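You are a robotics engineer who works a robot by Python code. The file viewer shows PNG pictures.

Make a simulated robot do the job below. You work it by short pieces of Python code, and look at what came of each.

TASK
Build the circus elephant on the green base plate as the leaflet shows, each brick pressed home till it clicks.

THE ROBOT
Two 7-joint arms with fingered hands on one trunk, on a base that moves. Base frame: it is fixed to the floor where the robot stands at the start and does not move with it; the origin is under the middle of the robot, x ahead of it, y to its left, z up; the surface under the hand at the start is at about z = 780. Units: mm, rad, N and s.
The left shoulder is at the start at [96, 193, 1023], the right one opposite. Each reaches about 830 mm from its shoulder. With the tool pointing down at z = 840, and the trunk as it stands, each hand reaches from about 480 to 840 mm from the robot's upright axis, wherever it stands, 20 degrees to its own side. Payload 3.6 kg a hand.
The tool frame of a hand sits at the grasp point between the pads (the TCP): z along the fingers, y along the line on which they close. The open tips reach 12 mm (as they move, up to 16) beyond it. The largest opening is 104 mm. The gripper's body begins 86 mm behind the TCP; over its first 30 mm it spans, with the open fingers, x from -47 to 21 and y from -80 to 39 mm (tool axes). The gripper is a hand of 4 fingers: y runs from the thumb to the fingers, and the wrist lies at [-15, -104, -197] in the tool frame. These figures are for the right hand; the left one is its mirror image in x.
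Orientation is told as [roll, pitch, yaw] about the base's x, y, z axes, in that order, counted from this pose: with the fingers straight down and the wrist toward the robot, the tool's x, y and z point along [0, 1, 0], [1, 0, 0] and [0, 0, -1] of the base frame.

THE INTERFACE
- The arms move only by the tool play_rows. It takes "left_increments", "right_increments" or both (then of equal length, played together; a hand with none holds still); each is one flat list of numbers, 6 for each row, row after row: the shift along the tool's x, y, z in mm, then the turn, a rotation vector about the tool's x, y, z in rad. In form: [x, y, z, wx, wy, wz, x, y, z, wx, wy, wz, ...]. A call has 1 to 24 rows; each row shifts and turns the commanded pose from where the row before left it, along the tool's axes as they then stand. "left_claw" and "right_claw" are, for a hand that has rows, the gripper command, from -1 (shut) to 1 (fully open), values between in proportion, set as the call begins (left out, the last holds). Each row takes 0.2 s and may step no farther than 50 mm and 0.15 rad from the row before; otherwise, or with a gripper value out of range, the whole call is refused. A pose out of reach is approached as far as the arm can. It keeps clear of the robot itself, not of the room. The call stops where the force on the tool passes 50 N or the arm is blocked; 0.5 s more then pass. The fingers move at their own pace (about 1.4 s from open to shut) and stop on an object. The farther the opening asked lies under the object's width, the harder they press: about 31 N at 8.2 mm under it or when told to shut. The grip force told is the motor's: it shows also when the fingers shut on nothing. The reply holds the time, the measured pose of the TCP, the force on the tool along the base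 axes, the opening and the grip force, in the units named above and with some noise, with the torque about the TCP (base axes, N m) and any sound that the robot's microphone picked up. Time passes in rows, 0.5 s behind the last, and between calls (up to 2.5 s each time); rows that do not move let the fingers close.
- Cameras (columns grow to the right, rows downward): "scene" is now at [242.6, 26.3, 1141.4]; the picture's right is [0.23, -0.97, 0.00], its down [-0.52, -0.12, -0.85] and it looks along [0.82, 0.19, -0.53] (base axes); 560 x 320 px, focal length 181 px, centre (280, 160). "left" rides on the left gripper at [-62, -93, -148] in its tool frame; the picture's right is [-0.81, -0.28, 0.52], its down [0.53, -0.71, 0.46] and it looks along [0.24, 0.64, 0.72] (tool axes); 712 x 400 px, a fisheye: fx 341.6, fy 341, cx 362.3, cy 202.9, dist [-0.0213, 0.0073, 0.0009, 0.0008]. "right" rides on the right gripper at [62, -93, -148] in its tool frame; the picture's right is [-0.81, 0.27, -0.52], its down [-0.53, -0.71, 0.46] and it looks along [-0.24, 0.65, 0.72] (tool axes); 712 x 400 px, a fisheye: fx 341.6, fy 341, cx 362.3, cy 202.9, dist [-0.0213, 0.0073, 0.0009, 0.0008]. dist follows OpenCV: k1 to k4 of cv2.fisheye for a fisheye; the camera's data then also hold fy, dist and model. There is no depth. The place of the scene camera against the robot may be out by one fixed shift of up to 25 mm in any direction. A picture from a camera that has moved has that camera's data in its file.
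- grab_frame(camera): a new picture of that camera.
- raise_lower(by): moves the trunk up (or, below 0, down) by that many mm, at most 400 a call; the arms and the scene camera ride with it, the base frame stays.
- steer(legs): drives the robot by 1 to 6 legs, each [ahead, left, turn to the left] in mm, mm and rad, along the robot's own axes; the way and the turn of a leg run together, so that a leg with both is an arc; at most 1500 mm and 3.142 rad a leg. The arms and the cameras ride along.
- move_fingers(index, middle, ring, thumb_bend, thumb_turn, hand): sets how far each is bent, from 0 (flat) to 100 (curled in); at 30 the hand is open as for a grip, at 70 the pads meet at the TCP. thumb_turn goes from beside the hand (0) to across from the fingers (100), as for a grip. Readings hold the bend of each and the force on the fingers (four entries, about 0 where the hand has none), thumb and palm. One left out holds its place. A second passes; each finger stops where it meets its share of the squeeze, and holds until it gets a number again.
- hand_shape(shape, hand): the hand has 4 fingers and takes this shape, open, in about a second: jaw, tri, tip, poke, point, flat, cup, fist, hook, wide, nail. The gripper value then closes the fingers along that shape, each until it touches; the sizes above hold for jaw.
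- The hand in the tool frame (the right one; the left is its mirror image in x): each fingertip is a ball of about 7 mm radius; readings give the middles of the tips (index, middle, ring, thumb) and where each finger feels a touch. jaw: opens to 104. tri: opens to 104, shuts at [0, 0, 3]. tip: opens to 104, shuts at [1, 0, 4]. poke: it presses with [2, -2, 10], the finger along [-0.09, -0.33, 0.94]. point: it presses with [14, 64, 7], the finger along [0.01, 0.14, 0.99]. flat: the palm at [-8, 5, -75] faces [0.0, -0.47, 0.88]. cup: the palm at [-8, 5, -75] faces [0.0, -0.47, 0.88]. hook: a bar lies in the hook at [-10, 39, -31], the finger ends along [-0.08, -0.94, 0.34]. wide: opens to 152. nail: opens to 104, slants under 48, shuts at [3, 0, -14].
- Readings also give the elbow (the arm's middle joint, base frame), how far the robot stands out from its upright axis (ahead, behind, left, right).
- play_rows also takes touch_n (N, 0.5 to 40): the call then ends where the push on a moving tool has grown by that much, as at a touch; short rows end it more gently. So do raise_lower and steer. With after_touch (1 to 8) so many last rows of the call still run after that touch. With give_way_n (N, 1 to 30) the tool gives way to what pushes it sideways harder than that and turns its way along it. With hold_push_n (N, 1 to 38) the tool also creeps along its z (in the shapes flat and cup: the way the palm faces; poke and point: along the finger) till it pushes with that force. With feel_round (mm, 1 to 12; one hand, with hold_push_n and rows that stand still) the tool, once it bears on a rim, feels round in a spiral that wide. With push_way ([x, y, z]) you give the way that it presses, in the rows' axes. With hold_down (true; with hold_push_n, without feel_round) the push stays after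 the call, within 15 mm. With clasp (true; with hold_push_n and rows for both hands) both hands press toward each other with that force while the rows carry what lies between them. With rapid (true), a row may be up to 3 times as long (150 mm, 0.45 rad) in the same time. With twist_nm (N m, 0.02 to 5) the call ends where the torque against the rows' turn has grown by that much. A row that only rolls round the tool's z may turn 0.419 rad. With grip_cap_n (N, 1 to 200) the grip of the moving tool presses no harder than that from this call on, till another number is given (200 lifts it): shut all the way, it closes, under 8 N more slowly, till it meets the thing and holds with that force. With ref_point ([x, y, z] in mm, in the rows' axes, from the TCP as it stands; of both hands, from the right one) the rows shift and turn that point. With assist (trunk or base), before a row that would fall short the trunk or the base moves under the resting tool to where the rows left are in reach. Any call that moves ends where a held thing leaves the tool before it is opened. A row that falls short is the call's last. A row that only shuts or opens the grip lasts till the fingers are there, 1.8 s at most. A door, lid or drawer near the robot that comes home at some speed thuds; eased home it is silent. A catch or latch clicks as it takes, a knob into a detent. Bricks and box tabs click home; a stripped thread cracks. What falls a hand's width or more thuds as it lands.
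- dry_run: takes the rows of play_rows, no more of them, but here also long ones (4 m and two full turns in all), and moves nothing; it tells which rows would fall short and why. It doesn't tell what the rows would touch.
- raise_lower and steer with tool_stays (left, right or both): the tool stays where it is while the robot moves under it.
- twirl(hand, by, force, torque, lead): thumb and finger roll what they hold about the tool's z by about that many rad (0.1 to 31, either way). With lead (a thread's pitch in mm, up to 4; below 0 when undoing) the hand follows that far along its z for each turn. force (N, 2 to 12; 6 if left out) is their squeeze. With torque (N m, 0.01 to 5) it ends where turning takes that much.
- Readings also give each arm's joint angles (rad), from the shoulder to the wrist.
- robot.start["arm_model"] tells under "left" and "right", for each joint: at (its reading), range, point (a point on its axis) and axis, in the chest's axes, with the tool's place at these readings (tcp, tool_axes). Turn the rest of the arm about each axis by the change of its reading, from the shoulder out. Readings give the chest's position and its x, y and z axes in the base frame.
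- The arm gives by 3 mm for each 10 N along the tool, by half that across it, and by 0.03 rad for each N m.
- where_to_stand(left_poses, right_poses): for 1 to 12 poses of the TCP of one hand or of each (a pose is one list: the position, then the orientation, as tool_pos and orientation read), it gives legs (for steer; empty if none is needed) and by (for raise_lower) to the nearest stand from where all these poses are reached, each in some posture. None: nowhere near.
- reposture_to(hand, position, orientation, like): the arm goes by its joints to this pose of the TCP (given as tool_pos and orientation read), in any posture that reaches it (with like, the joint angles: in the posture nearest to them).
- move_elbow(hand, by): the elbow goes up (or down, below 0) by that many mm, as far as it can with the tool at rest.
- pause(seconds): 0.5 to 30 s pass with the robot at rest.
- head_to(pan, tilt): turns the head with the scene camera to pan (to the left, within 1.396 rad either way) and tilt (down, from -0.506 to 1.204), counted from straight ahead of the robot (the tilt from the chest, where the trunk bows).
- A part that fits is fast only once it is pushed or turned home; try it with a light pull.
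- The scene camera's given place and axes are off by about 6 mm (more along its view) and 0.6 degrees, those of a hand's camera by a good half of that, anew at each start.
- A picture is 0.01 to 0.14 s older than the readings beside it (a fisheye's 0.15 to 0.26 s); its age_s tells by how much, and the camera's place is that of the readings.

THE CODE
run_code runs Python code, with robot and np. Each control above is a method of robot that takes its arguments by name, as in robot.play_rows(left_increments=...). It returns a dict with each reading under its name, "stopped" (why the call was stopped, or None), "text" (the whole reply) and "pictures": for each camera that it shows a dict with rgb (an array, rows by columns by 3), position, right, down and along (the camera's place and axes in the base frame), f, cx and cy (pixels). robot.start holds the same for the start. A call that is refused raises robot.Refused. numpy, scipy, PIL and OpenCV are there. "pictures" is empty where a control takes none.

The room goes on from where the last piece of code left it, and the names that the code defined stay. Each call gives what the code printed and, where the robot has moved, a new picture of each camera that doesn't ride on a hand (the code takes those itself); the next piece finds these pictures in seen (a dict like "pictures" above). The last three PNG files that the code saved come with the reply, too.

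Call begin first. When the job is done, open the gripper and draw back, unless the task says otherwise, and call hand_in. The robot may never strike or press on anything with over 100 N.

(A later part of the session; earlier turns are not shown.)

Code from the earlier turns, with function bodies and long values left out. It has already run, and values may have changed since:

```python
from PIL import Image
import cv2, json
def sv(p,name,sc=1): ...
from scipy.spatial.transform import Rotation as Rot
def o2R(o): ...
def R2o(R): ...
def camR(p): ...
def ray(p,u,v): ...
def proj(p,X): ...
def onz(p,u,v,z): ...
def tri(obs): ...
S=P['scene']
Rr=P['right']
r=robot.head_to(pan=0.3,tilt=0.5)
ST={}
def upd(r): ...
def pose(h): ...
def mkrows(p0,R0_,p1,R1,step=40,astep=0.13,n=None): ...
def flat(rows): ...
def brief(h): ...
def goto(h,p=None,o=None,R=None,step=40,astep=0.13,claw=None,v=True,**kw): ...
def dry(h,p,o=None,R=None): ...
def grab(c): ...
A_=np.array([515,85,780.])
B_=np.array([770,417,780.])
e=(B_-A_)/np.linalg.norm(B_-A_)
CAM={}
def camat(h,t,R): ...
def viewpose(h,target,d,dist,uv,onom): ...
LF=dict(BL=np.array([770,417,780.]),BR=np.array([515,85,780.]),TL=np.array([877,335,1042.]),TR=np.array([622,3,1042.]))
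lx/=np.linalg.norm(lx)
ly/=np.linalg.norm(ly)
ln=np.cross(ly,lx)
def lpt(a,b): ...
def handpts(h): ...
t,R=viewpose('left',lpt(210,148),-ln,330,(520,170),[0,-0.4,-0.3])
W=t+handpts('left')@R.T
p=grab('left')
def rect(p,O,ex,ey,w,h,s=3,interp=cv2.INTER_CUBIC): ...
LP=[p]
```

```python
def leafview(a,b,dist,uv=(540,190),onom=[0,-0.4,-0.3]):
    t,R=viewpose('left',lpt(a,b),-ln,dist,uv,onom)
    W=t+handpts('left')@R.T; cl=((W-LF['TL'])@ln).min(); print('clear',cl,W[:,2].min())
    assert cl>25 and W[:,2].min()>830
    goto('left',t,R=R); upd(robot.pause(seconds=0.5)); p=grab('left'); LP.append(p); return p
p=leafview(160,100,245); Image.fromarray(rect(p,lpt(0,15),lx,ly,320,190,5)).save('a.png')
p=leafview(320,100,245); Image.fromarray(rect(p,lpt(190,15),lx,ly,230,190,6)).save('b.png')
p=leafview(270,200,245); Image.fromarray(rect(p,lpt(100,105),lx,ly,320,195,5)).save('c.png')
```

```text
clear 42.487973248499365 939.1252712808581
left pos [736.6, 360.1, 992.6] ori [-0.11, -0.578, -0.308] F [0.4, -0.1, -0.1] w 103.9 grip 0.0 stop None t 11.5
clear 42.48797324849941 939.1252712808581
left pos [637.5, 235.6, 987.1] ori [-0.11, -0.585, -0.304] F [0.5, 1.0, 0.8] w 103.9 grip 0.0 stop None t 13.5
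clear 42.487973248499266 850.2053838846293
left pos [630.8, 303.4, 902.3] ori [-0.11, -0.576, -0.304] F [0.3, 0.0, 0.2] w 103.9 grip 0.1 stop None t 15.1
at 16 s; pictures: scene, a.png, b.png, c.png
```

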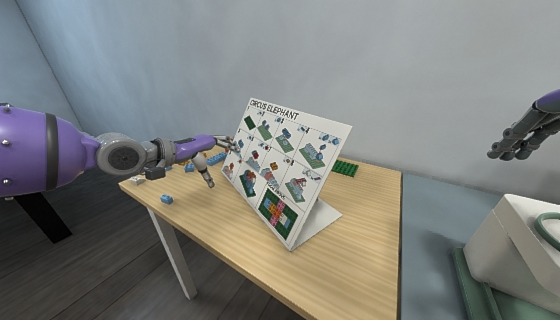

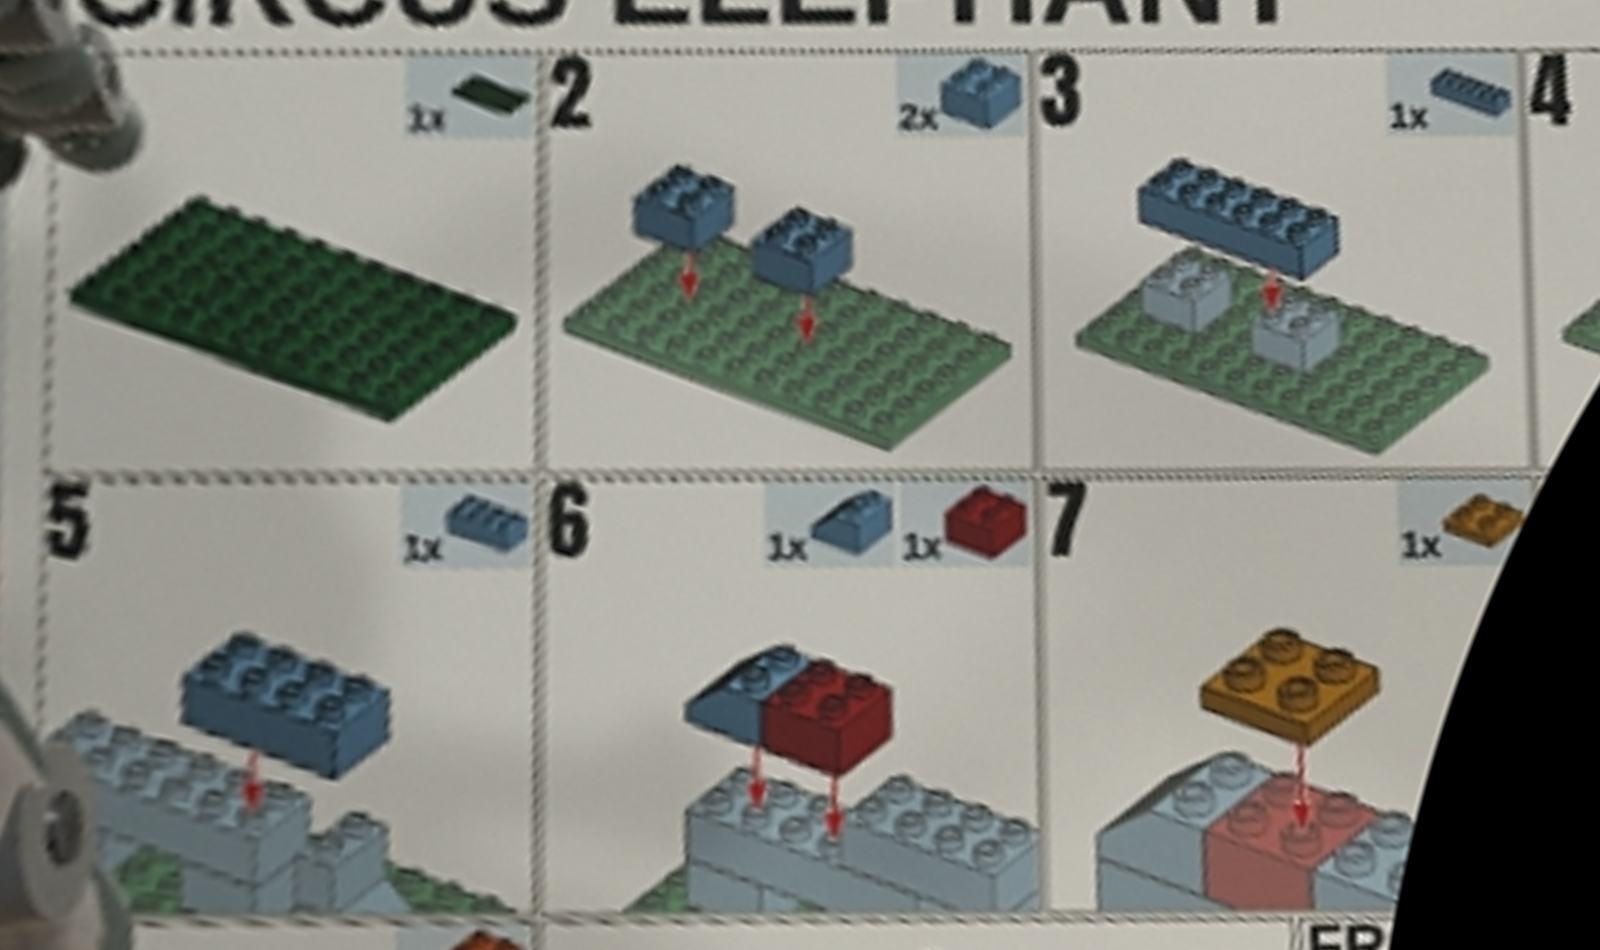

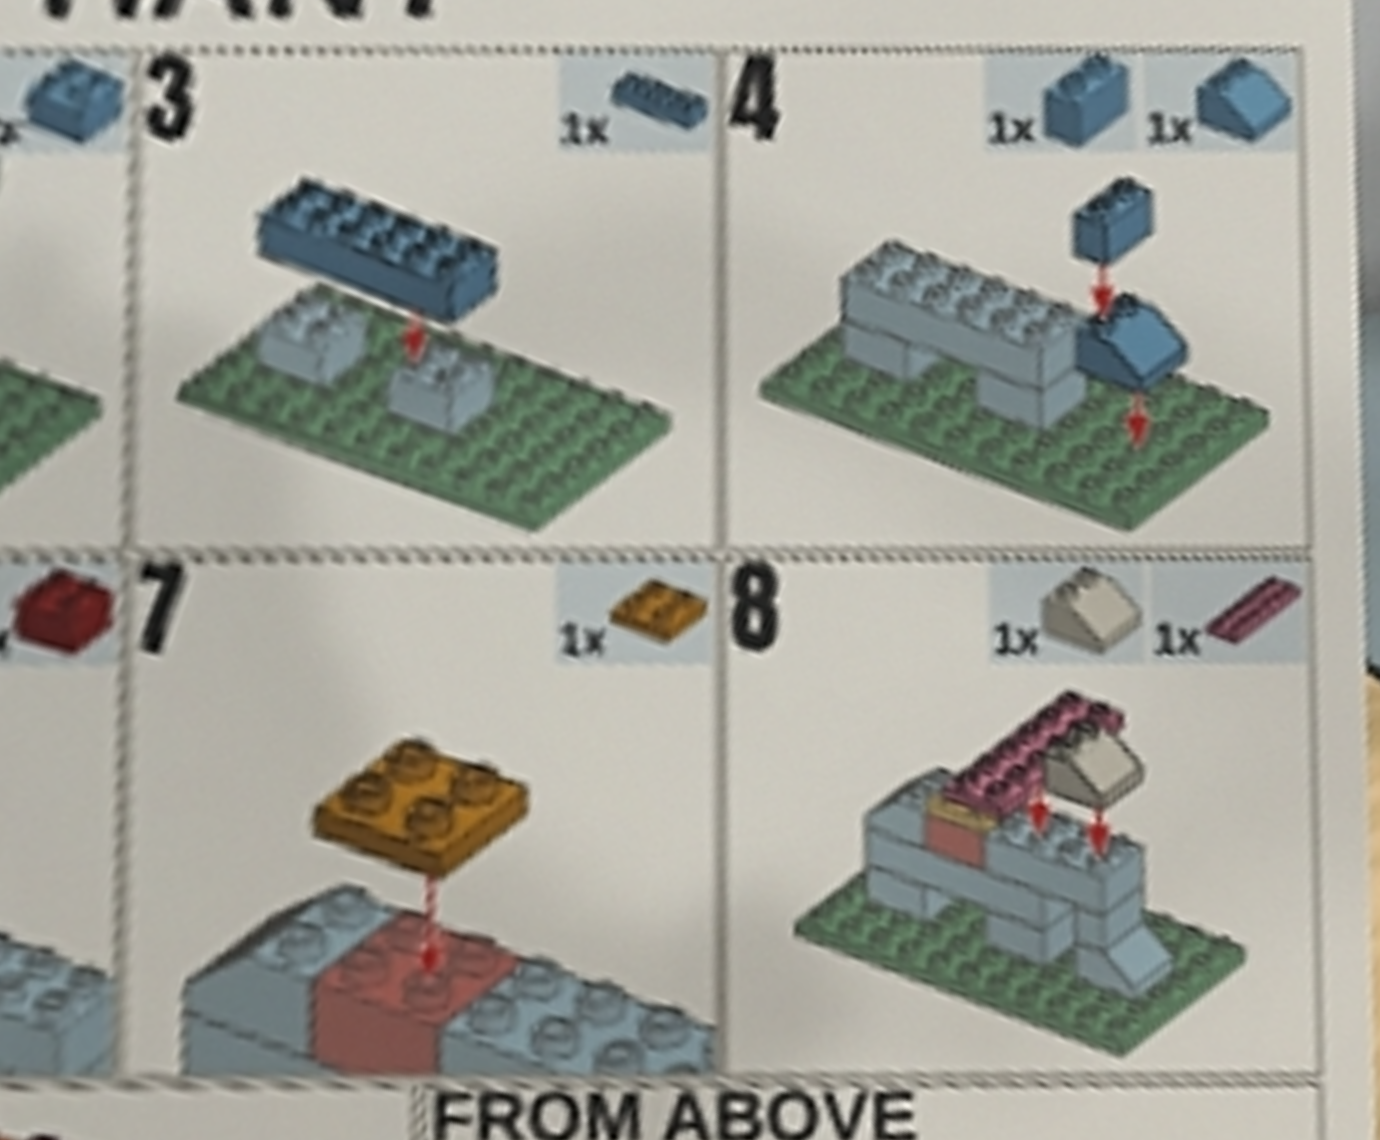

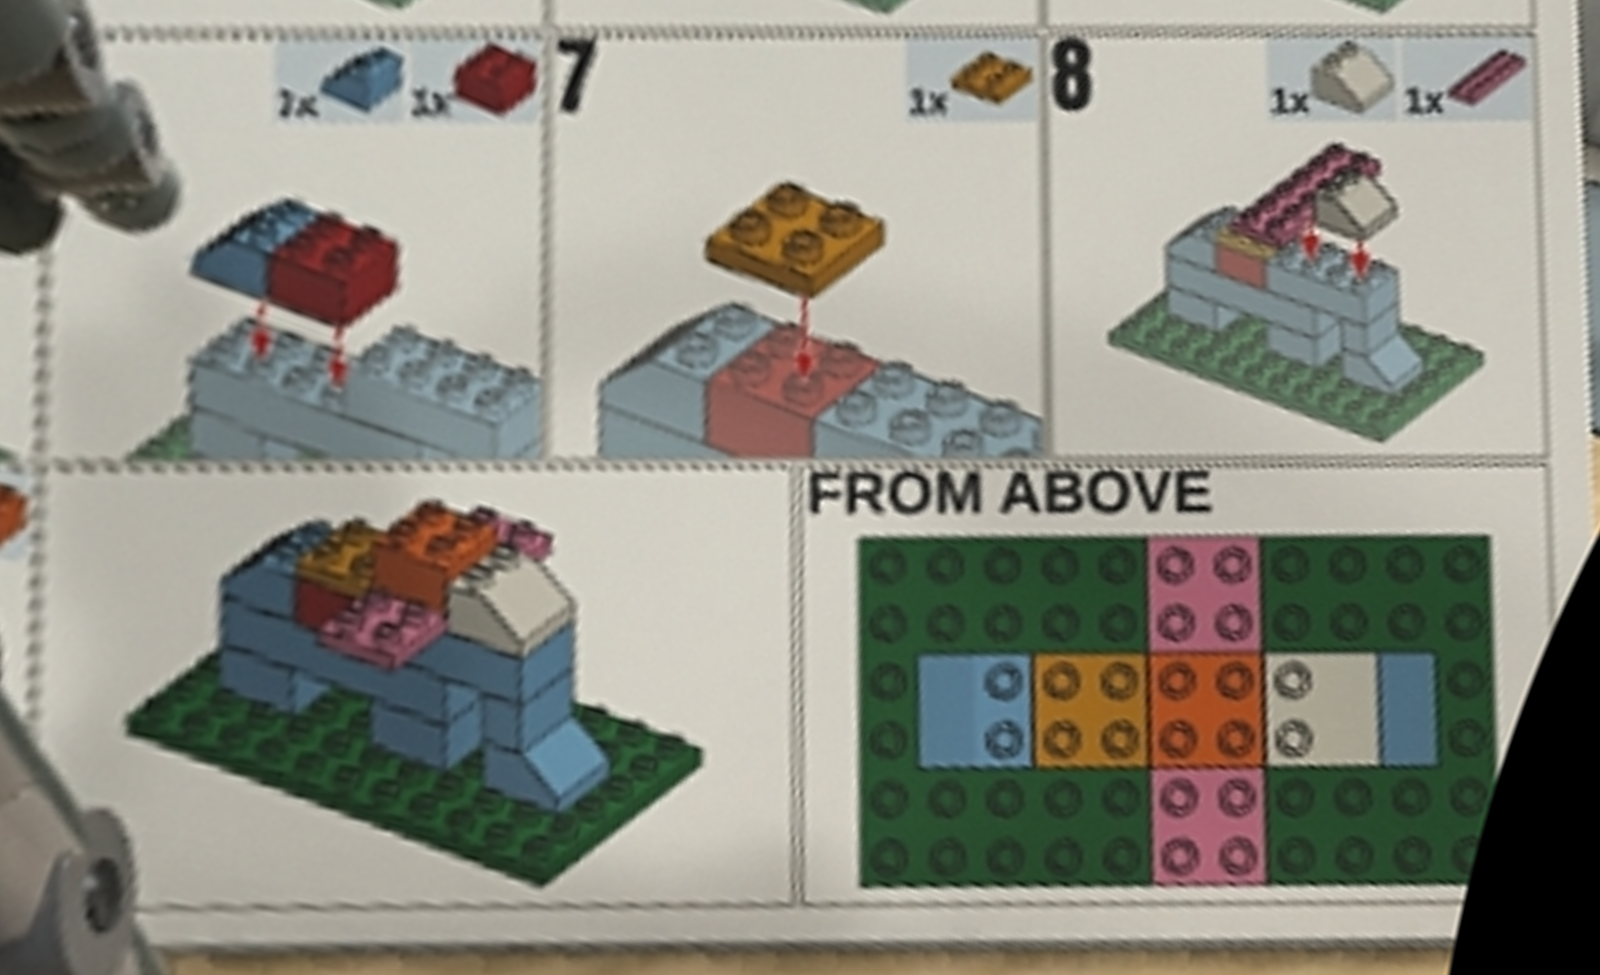

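```python
p=leafview(110,215,265,uv=(500,190)); Image.fromarray(rect(p,lpt(0,105),lx,ly,260,195,5)).save('a.png')
goto('left',[600,480,1060],o=[0,-0.2,0.1]); 
goto('left',[660,600,1020],o=[0,0,0.3]); upd(robot.pause(seconds=0.5))
SV=[grab('left')]; sv(SV[-1],'b.png',2)
```

```text
clear 51.04430753409897 838.1919716354183
left pos [705.5, 424.7, 887.5] ori [-0.141, -0.533, -0.394] F [-0.4, -0.2, -0.5] w 103.9 grip 0.0 stop None t 17.1
left pos [600.2, 481.7, 1060.0] ori [0.002, -0.199, 0.098] F [0.5, 0.0, 0.3] w 103.9 grip 0.2 stop None t 19.4
left pos [644.1, 571.1, 1030.4] ori [-0.003, -0.051, 0.246] F [0.5, 0.2, 0.2] w 103.9 grip 0.0 stop None t 21.0
at 22 s; pictures: scene, a.png, b.png
```

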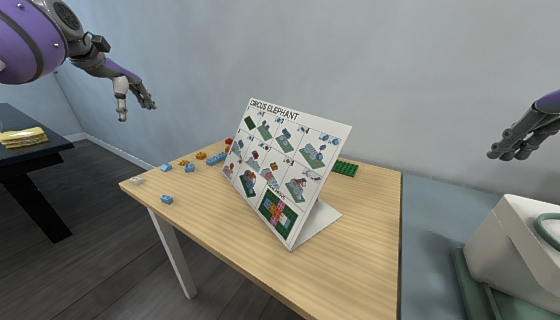

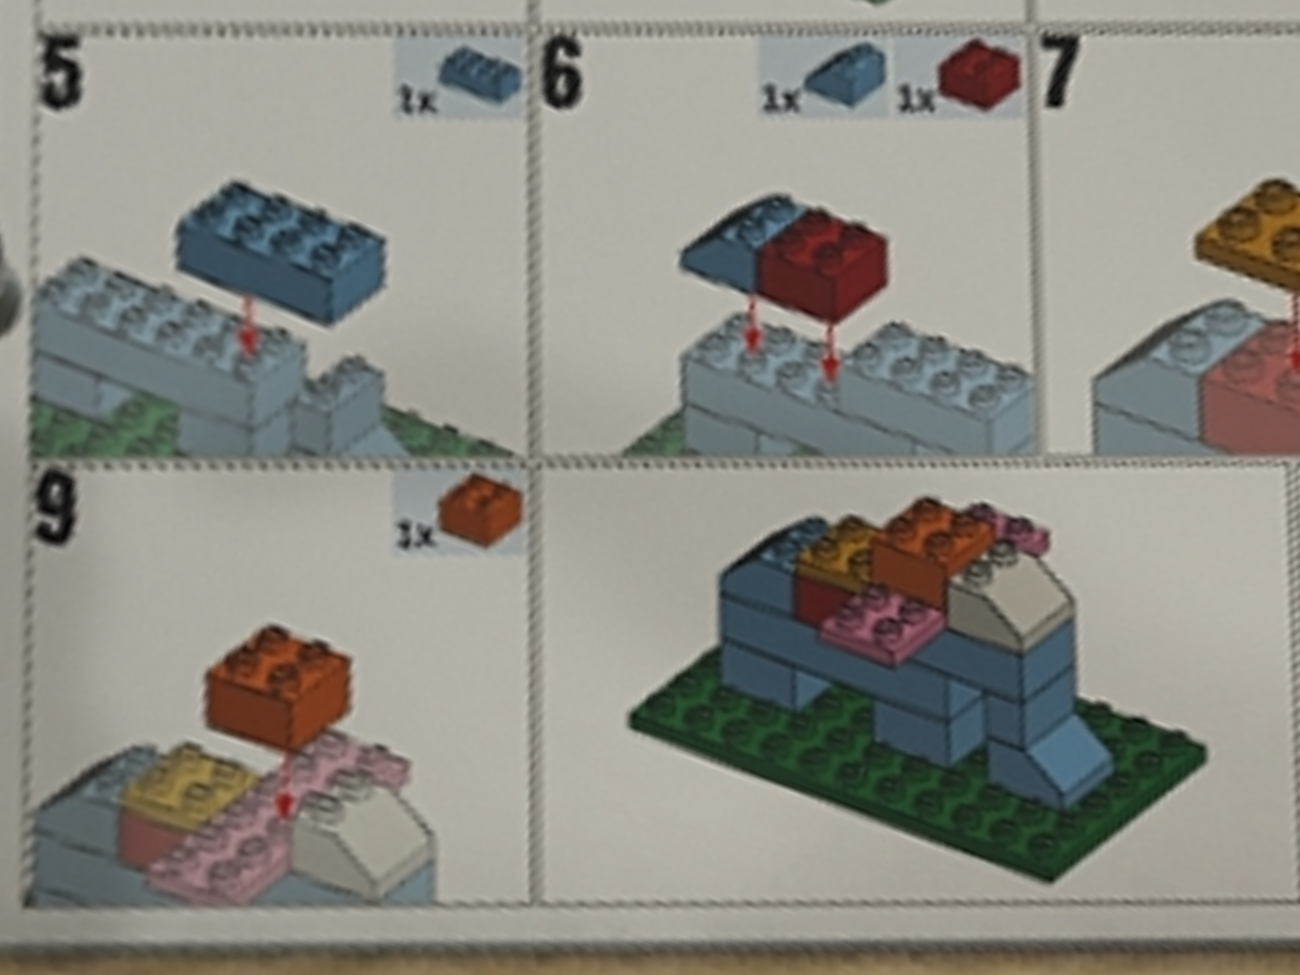

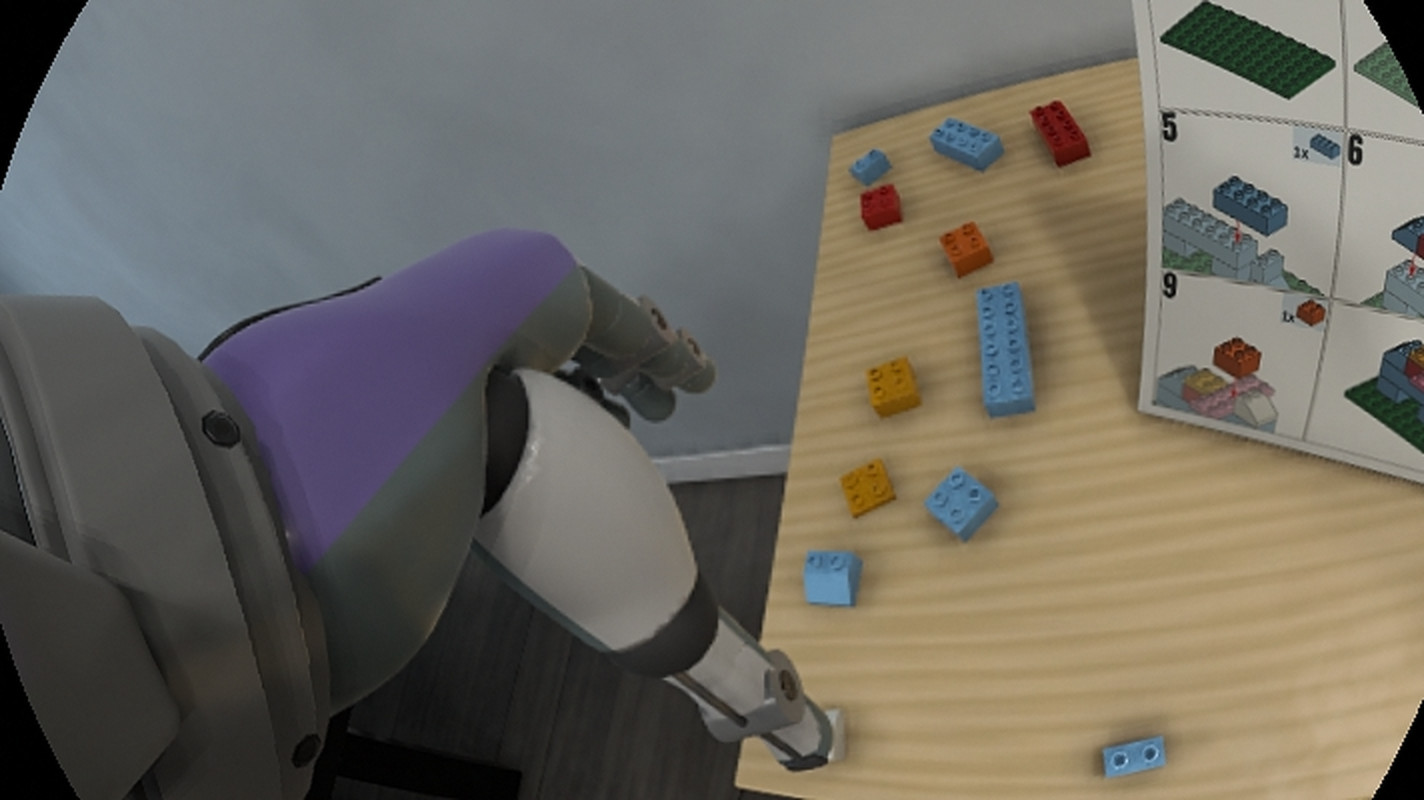

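```python
goto('left',[560,480,1040],o=[0,0,0.1])
r=upd(robot.raise_lower(by=200)); print(r['text'])
upd(robot.head_to(pan=0.15,tilt=0.7))
SV.append(grab('right')); sv(SV[-1],'b.png',2)
SV.append(grab('left')); sv(SV[-1],'c.png',2)
SV.append(grab('scene')); sv(SV[-1],'a.png',3)
```

```text
left pos [559.4, 478.9, 1038.5] ori [-0.003, 0.001, 0.103] F [-0.8, -0.5, 0.0] w 103.9 grip 0.0 stop None t 23.1
clock: 26.1
left_tool_pos: [562.7, 478.7, 1240.8]
left_orientation: [-0.005, 0.007, 0.101]
left_wrist_force: [-0.1, -0.2, 0.0]
left_moment: [0.01, 0.0, 0.01]
left_width: 103.9
left_finger_force: 0.1
left_shape: jaw
left_bend: [30.0, 30.0, 30.0, 30.0, 97.0]
left_finger forces: [0.0, 0.1, 0.1, 0.1, 0.1, 0.1]
left_fingertips: [[-5.5, 58.0, 2.8], [11.1, 59.3, 3.1], [27.7, 60.4, -0.3], [-0.5, -58.5, 2.4]]
left_joint angles: [-0.197, 2.149, 0.73, 1.107, 1.95, -1.166, 0.052]
left_elbow: [181.8, 441.6, 1357.5]
right_tool_pos: [538.6, -222.2, 1231.4]
right_orientation: [-0.001, 0.005, 0.002]
right_wrist_force: [0.7, -0.4, 0.7]
right_moment: [0.01, -0.04, 0.04]
right_width: 103.7
right_finger_force: 0.0
right_shape: jaw
right_bend: [30.0, 30.0, 30.0, 30.0, 97.0]
right_finger forces: [0.0, 0.1, 0.1, 0.0, 0.0, 0.0]
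right_fingertips: [[6.3, 57.8, 3.3], [-11.5, 59.2, 3.9], [-28.0, 59.1, -0.3], [-0.4, -59.9, 2.0]]
right_joint angles: [2.051, 0.834, -0.951, 1.726, -1.92, 1.789, -2.407]
right_elbow: [283.0, -405.1, 1253.7]
trunk travel left (down, up): [-450.0, 86.0]
robot x, y, heading: [2.7, 1.7, -0.002]
stands out: [638.0, 260.0, 543.0, 485.0]
chest position: [39.2, -0.6, 1225.4]
chest axes: [[0.9172, 0.0, -0.3985], [0.0, 1.0, -0.0001], [0.3985, 0.0001, 0.9172]]
head pan, tilt: [0.3, 0.499]
at 27 s; pictures: scene, b.png, c.png, a.png
```

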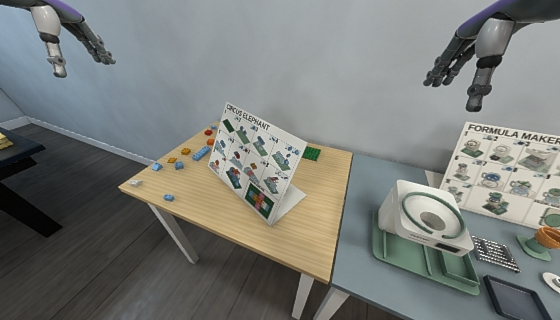

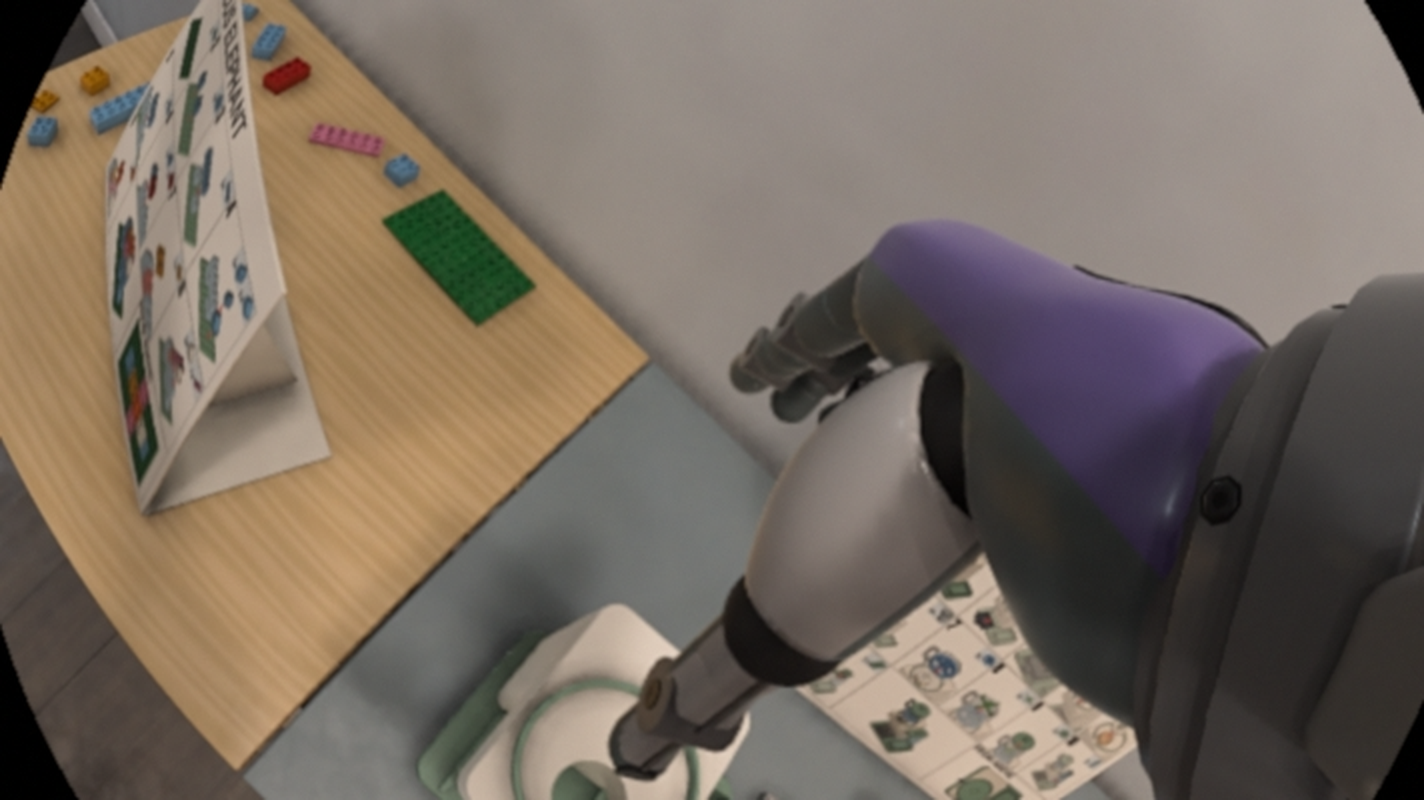

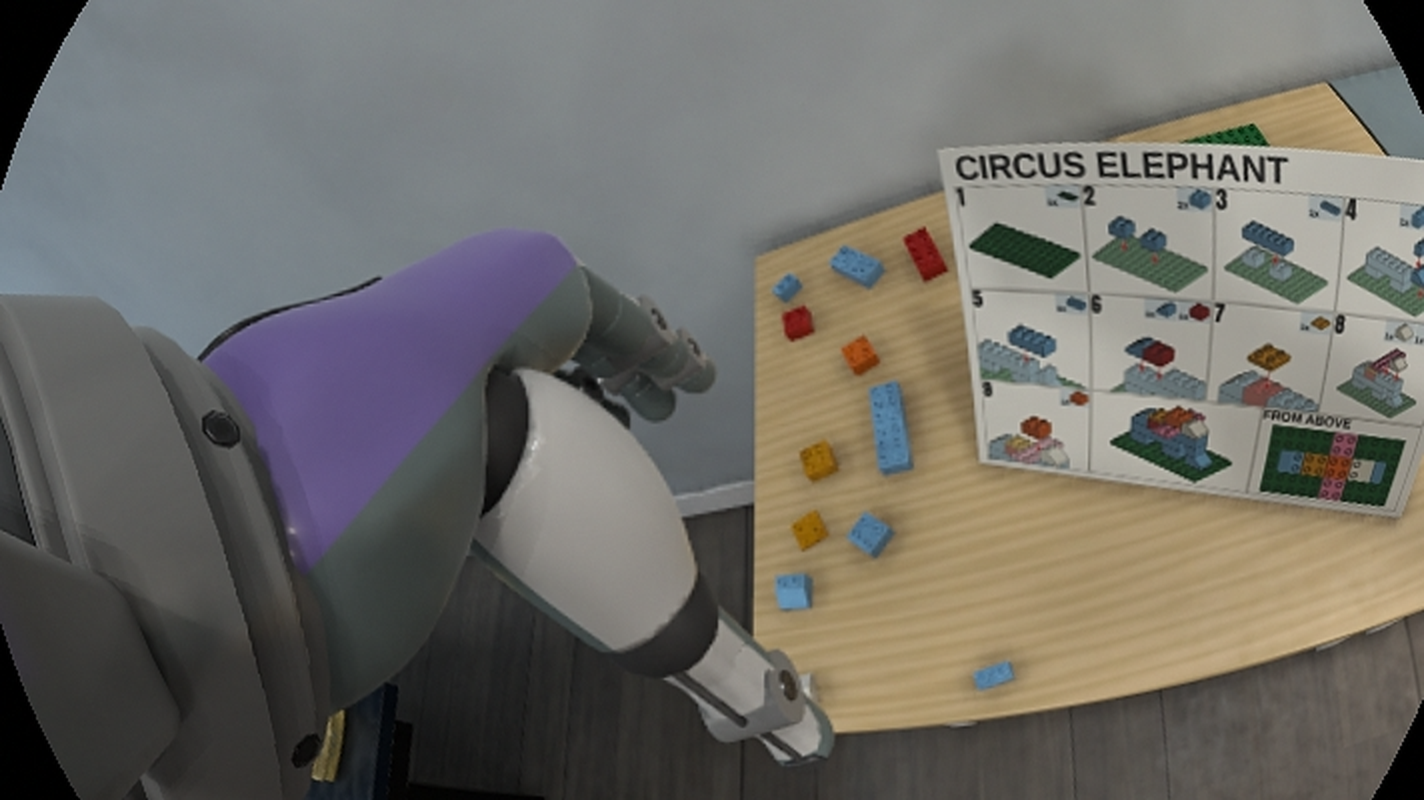

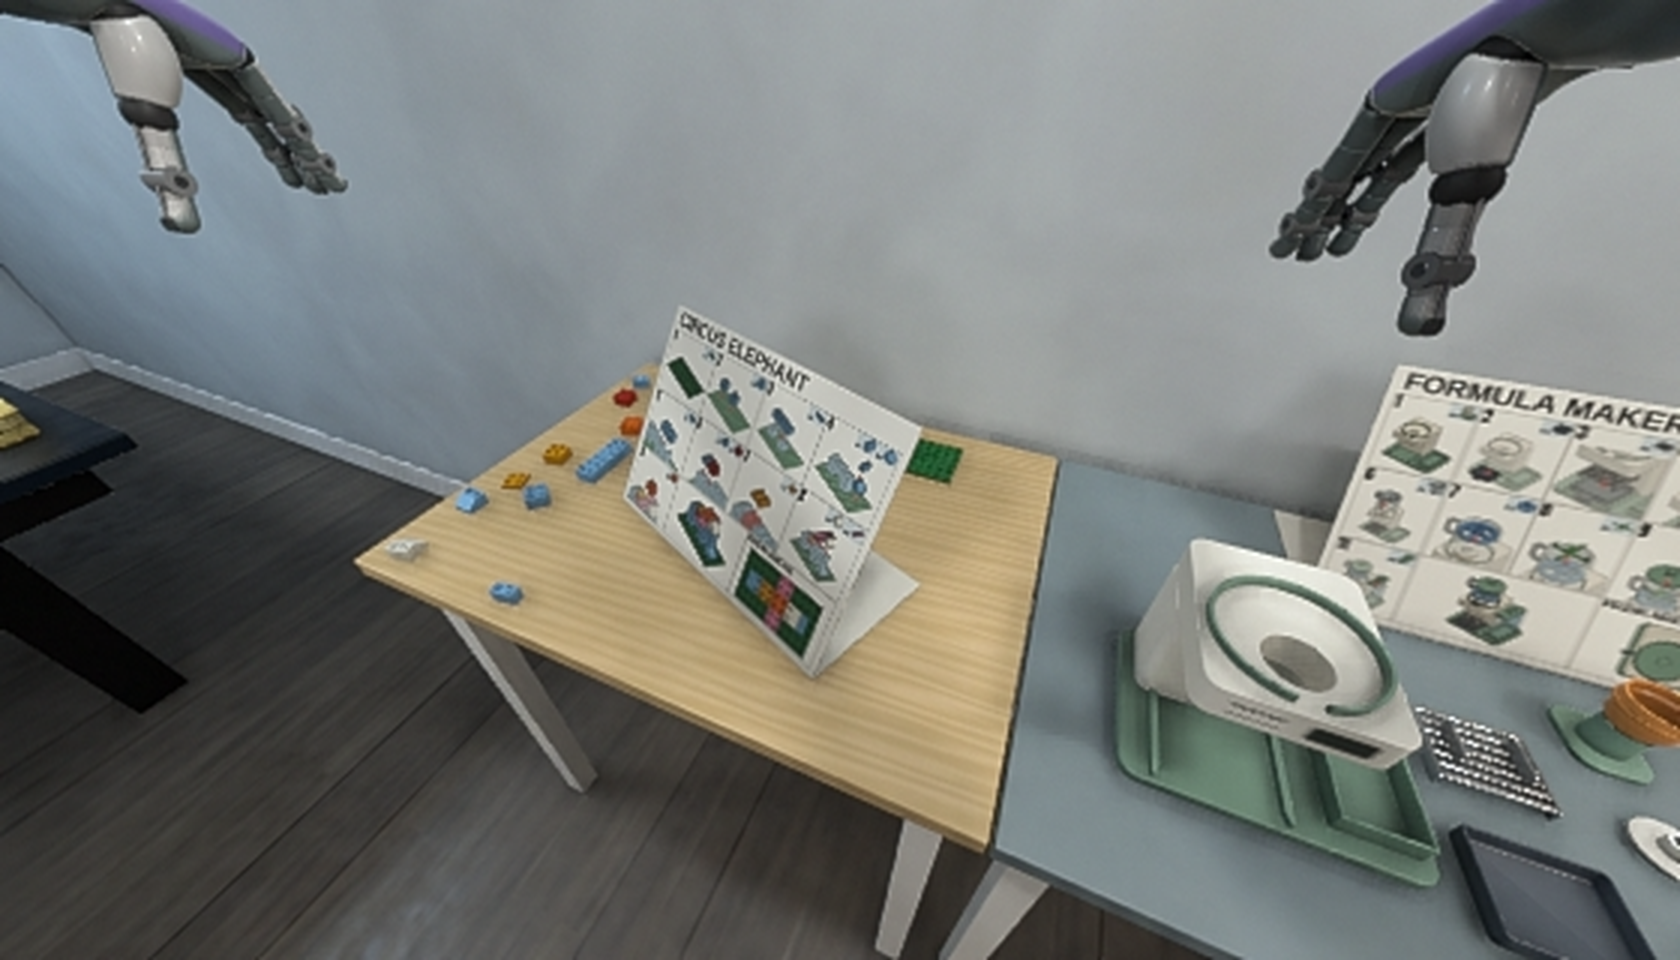

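```python
L1,R2,L2,S2=SV
def T2(a,b,pa=L1,pb=L2): return tri([(pa,a[0]/2,a[1]/2),(pb,b[0]/2,b[1]/2)])
bk=dict(far=((870,162),(787,285)),b24=((966,137),(857,262)),r24=((1058,125),(924,250)),r22=((880,200),(797,319)),o22=((964,242),(859,351)),b26=((1004,340),(889,422)),y22=((890,380),(817,457)),ypl=((867,485),(809,528)),b22a=((958,498),(869,531)),bsl=((830,572),(794,588)),b12=((1135,757),(994,675)))
BK={}
for k,(a,b) in bk.items():
    z=786 if k=='ypl' else 799
    BK[k]=onz(L1,a[0]/2,a[1]/2,z); print(k,BK[k],onz(L2,b[0]/2,b[1]/2,z))
for k,(u,v,z) in dict(pink=(346,138,786),b22b=(402,166,799),p1=(384,221,783),p2=(443,192,783),p3=(535,286,783),p4=(478,323,783),BR=(650,358,780),FR=(242,770,780),leafR=(146,513,780),leafback=(330,455,780),b24=(268,38,799)).items():
    BK[k]=onz(R2,u/2,v/2,z); print(k,BK[k])
print('tabFL',onz(L1,736/2,788/2,780),'tabBL',onz(L1,834/2,134/2,780),onz(L2,757/2,256/2,780))
print('BR',tri([(R2,325,179),(Rr,369,130),(L2,1327/2,83/2)]))
print('FR',tri([(R2,121,385),(Rr,96,390)]))
print('leafTR',tri([(R2,143,147),(S2,921/3,428/3),(S,1005/3,324/3)]))
print('leafTL',tri([(L2,470,74.5),(LP[0],299,119)]))
print('machine BL top',tri([(R2,615/2,606/2),(S2,1197/3,542/3),(S,1425/3,510/3)]))
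print('mach FL top',onz(S2,1200/3,700/3,985),'FR',onz(S2,1400/3,765/3,985),'BR',onz(S2,1345/3,578/3,985))
```

```text
far [1100.8  531.7  799. ] [1098.4  530.3  799. ]
b24 [1075.3  439.9  799. ] [1072.3  438.5  799. ]
r24 [1040.1  361.3  799. ] [1035.4  361.1  799. ]
r22 [1041.3  535.4  799. ] [1038.2  534.4  799. ]
o22 [951.3 483.2 799. ] [949.4 482.  799. ]
b26 [849.4 484.  799. ] [849.3 483.  799. ]
y22 [853.4 568.7 799. ] [851.5 567.  799. ]
ypl [787.4 603.3 786. ] [786.7 602.2 786. ]
b22a [750.  543.4 799. ] [748.9 541.1 799. ]
bsl [728.1 632.7 799. ] [726.3 630.5 799. ]
b12 [573.4 478.6 799. ] [572.7 478.  799. ]
pink [998.2 218.3 786. ]
b22b [997.6 126.5 799. ]
p1 [925.9  94.3 783. ]
p2 [1013.8   69.   783. ]
p3 [969.1 -96.  783. ]
p4 [880.7 -70.1 783. ]
BR [ 976.6 -255.8  780. ]
FR [ 381.  -100.6  780. ]
leafR [515.2  84.7 780. ]
leafback [664.7 -28.3 780. ]
b24 [1062.9  440.8  799. ]
tabFL [601.6 720.1 780. ] tabBL [1205.6  559.7  780. ] [1200.1  558.1  780. ]
BR (array([ 974.7, -256.2,  780.6]), [array([-0. ,  0.5]), array([ 0.9, -1.2]), array([0.1, 0.8])])
FR (array([ 385.2, -102.8,  805.2]), [array([ 0.2, -0.9]), array([-0.3,  1.4])])
leafTR (array([ 638.3,    2.1, 1026.9]), [array([-1.2,  1.8]), array([ 0.8, -1.8]), array([-1. ,  1.6])])
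leafTL (array([ 885.4,  326.7, 1045.8]), [array([-0.2,  0.2]), array([ 0.2, -0.3])])
machine BL top (array([ 625.9, -291.2,  923.1]), [array([-1.2,  0.8]), array([ 1. , -1.6]), array([-1.2,  1.6])])
mach FL top [ 400.  -192.1  985. ] FR [ 374.2 -297.1  985. ] BR [ 527.7 -344.2  985. ]
at 27 s; pictures: none, as the robot has not moved
```

```python
AM=robot.start['arm_model']
def fk_chest(h,q):
    m=AM[h]; R=np.eye(3); t=np.zeros(3); pts=[]; axs=[]
    for i in range(7):
        p=np.array(m['point'][i]); a=np.array(m['axis'][i]); a=a/np.linalg.norm(a)
        pts.append(R@p+t); axs.append(R@a)
        Ri=Rot.from_rotvec(a*(q[i]-m['at'][i])).as_matrix()
        t=R@(p-Ri@p)+t; R=R@Ri
    return R@np.array(m['tcp'])+t, R@np.array(m['tool_axes']).T, np.array(pts), np.array(axs)
def chest(): return np.array(ST['chest position']), np.array(ST['chest axes']).T
def fk(h,q,ch=None):
    c,C=ch or chest(); t,R,pts,axs=fk_chest(h,q)
    return c+C@t, C@R, c+pts@C.T, axs@C.T
for h in ['left','right']:
    t,R,pts,_=fk(h,ST[h+'_joint angles']); print(t,ST[h+'_tool_pos'],np.round(R2o(R),3).tolist(),pts[3],ST[h+'_elbow'])
YAW=np.radians(-15.2)
U=np.array([np.cos(YAW),np.sin(YAW),0]);V=np.array([-np.sin(YAW),np.cos(YAW),0])
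PC=np.array([947.,-1,783])
for k,v in BK.items(): print(k,round(v@U),round(v@V))
ps=[list(map(float,PC+V*s+[0,0,z]))+[0,0,float(YAW)] for s in(-60,60) for z in (15,130)]
print(robot.where_to_stand(right_poses=ps)['text'])
print(robot.where_to_stand(left_poses=ps)['text'])
```

```text
[ 561.7  477.6 1239.7] [561.9, 479.0, 1239.5] [-0.004, 0.003, 0.099] [ 181.1  442.5 1358.8] [181.8, 441.6, 1357.5]
[ 537.5 -223.4 1232.8] [538.8, -224.4, 1234.1] [-0.001, 0.001, 0.002] [ 282.5 -408.4 1250.9] [281.7, -410.1, 1251.8]
far 923 802
b24 910 704
r24 909 621
r22 865 790
o22 791 716
b26 693 690
y22 674 773
ypl 602 789
b22a 581 721
bsl 537 802
b12 428 612
pink 906 472
b22b 930 384
p1 869 334
p2 960 332
p3 960 161
p4 868 163
BR 1009 9
FR 394 3
leafR 475 217
leafback 649 147
legs: [[300.0, 225.0, 0.0]]
by: -200.0
legs: [[225.0, 150.0, 0.0], [0.0, 0.0, -1.047]]
by: -100.0
at 27 s; pictures: scene
```

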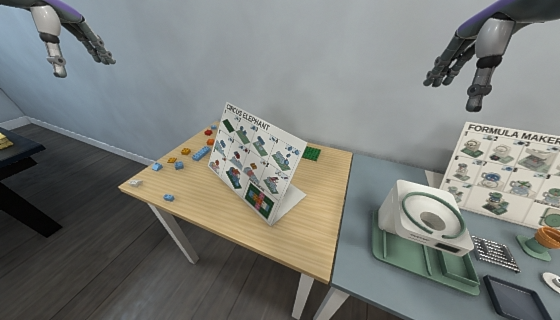

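```python
cp=np.array([200,620,1250.]); tg=np.array([0,0,650.])
for on in ([0,0,-1.2],[0,0,-0.8],[-0.5,0,-0.5],[-0.5,0.4,-0.5]):
    t,R=viewpose('left',tg,tg-cp,np.linalg.norm(tg-cp),(540,200),on); print(t,np.round(R2o(R),2).tolist()); print(dry('left',t,R=R))
```

```text
[ 255.1  506.1 1119.2] [-0.28, -0.23, -1.26]
every row is in reach
left fingertips at the last pose, as now bent (base frame): [[267.0, 448.0, 1132.0], [283.0, 451.0, 1127.0], [300.0, 455.0, 1126.0], [237.0, 558.0, 1105.0]]
[ 245.7  527.9 1099.9] [-0.46, -0.06, -1.01]
every row is in reach
left fingertips at the last pose, as now bent (base frame): [[272.0, 473.0, 1104.0], [285.0, 480.0, 1096.0], [300.0, 488.0, 1092.0], [214.0, 575.0, 1095.0]]
[ 222.4  552.  1082.7] [-0.61, 0.19, -0.74]
every row is in reach
left fingertips at the last pose, as now bent (base frame): [[261.0, 506.0, 1073.0], [269.0, 517.0, 1063.0], [280.0, 529.0, 1056.0], [179.0, 588.0, 1092.0]]
[ 201.6  564.5 1076.7] [-0.68, 0.37, -0.58]
every row is in reach
left fingertips at the last pose, as now bent (base frame): [[244.0, 527.0, 1057.0], [249.0, 539.0, 1046.0], [256.0, 553.0, 1039.0], [155.0, 591.0, 1097.0]]
at 27 s; pictures: scene
```

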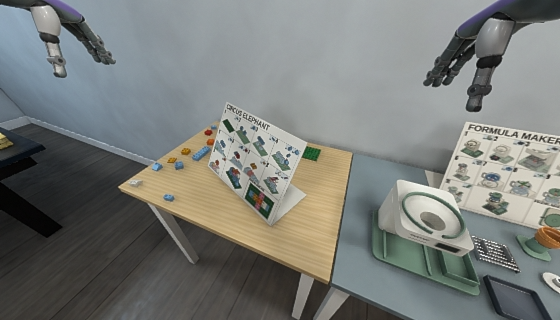

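```python
t,R=viewpose('left',tg,tg-cp,np.linalg.norm(tg-cp),(540,200),[-0.5,0,-0.5])
goto('left',t,R=R); upd(robot.pause(seconds=0.5))
def side(p,name):
    # view rectified onto plane y=100 (x right, z up)
    im=rect(p,[-500,100,1300],np.array([1,0,0.]),np.array([0,0,-1.]),1100,1300,0.8).copy()
    for x in range(-500,601,100):
        cv2.line(im,(int((x+500)*.8),0),(int((x+500)*.8),1040),(255,255,0) if x==0 else (90,160,90),1); cv2.putText(im,str(x),(int((x+500)*.8),1030),0,0.5,(255,255,0),1)
    for z in range(0,1301,100):
        cv2.line(im,(0,int((1300-z)*.8)),(880,int((1300-z)*.8)),(90,160,90),1); cv2.putText(im,str(z),(0,int((1300-z)*.8)),0,0.5,(255,255,0),1)
    Image.fromarray(im).save(name)
p=grab('left'); sv(p,'a.png',2); side(p,'b.png')
```

```text
left pos [221.9, 548.1, 1083.7] ori [-0.613, 0.184, -0.74] F [-0.4, 0.5, 0.3] w 103.9 grip 0.0 stop None t 30.1
at 31 s; pictures: scene, a.png, b.png
```

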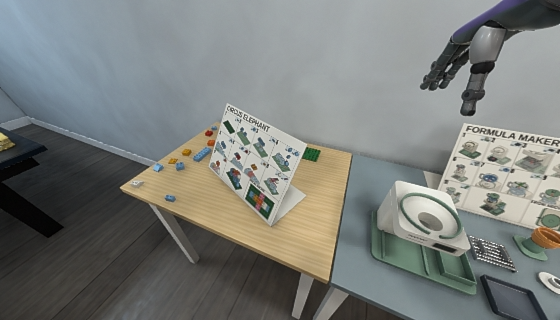

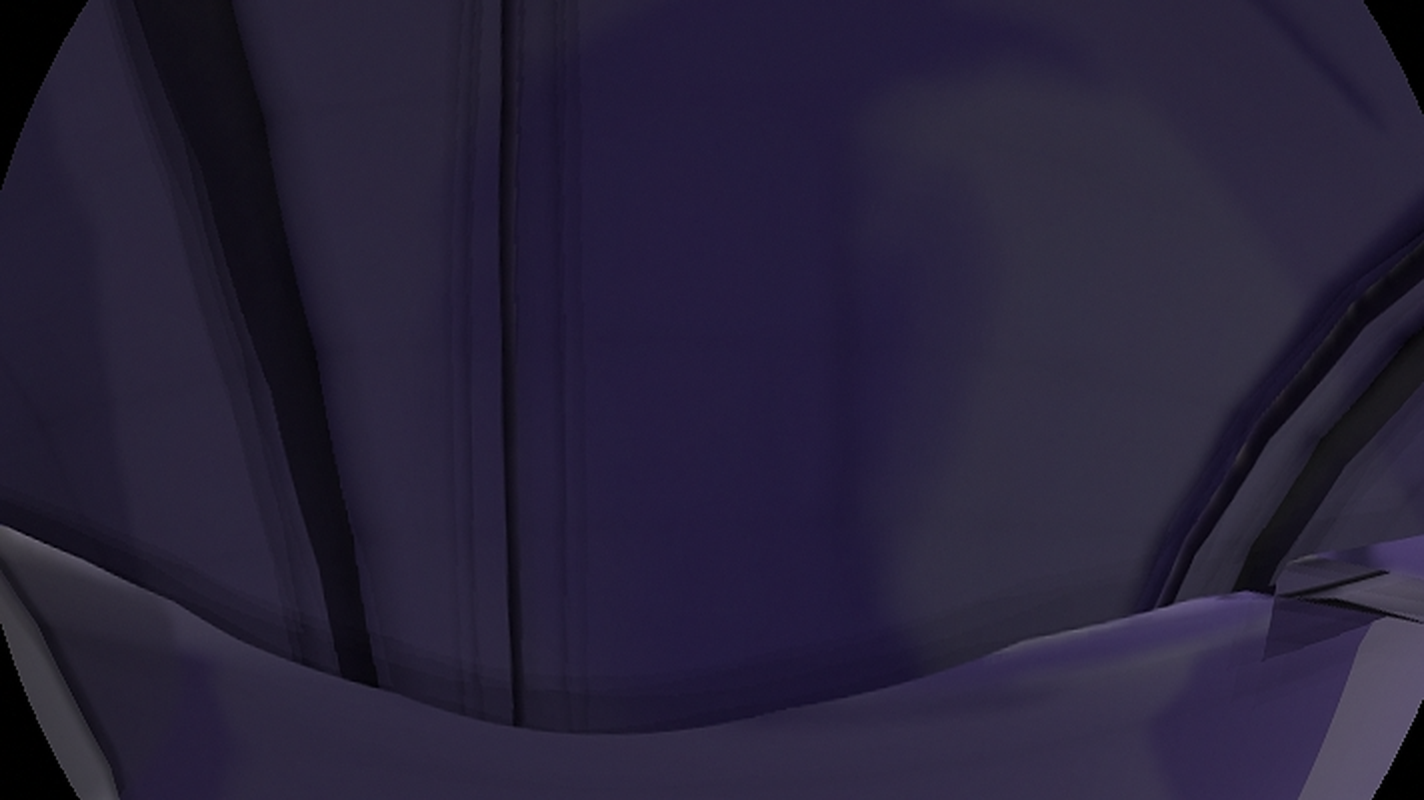

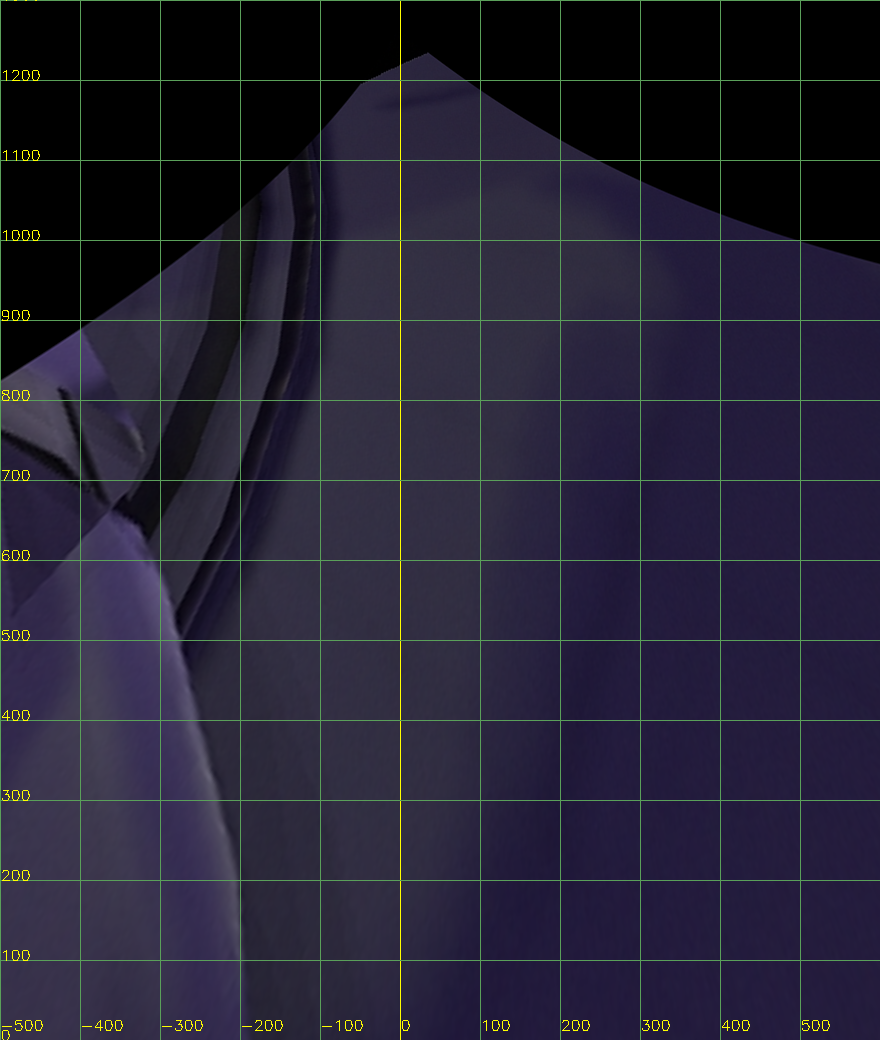

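```python
print(ST['left_joint angles'],ST['left_elbow'],ST['left_wrist_force'])
goto('left',[330,640,1090],o=[-0.3,0,-0.2]); print(ST['left_joint angles'],ST['left_elbow'])
print(dry('left',[200,720,1100],o=[-0.55,0,-0.1]))
goto('left',[200,720,1100],o=[-0.55,0,-0.1]); print(ST['left_joint angles'],ST['left_elbow'])
upd(robot.pause(seconds=0.5));p=grab('left'); sv(p,'a.png',2); side(p,'b.png')
```

```text
[-1.026, 1.405, 1.562, 1.136, 2.161, -2.012, -0.89] [30.5, 504.6, 1222.0] [-0.6, 0.1, -0.1]
left pos [331.0, 641.2, 1089.3] ori [-0.302, -0.002, -0.197] F [0.3, -1.6, -0.5] w 103.9 grip 0.1 stop None t 32.2
[-0.904, 1.517, 1.574, 0.822, 2.068, -1.597, -0.84] [66.7, 506.4, 1225.2]
left hand would fall short: row 6, 7, 8, 9, 10, 11, 12 (row 6: the arm is stretched; short by 12.0 mm and 0.017 rad; no clear posture reaches the last pose from here; it does with the base 0.0 mm ahead and 100.0 to the left; with assist the robot looks for a place from which the rows are in reach)
left fingertips at the last pose, as now bent (base frame): [[256.0, 708.0, 1101.0], [259.0, 722.0, 1091.0], [261.0, 738.0, 1086.0], [140.0, 725.0, 1099.0]]
left pos [274.9, 673.3, 1094.8] ori [-0.398, -0.005, -0.158] F [-0.3, -0.4, 0.6] w 103.9 grip 0.1 stop None t 33.2
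[-0.838, 1.731, 1.567, 0.147, 1.988, -1.873, -1.15] [131.0, 496.4, 1252.2]
at 34 s; pictures: scene, a.png, b.png
```

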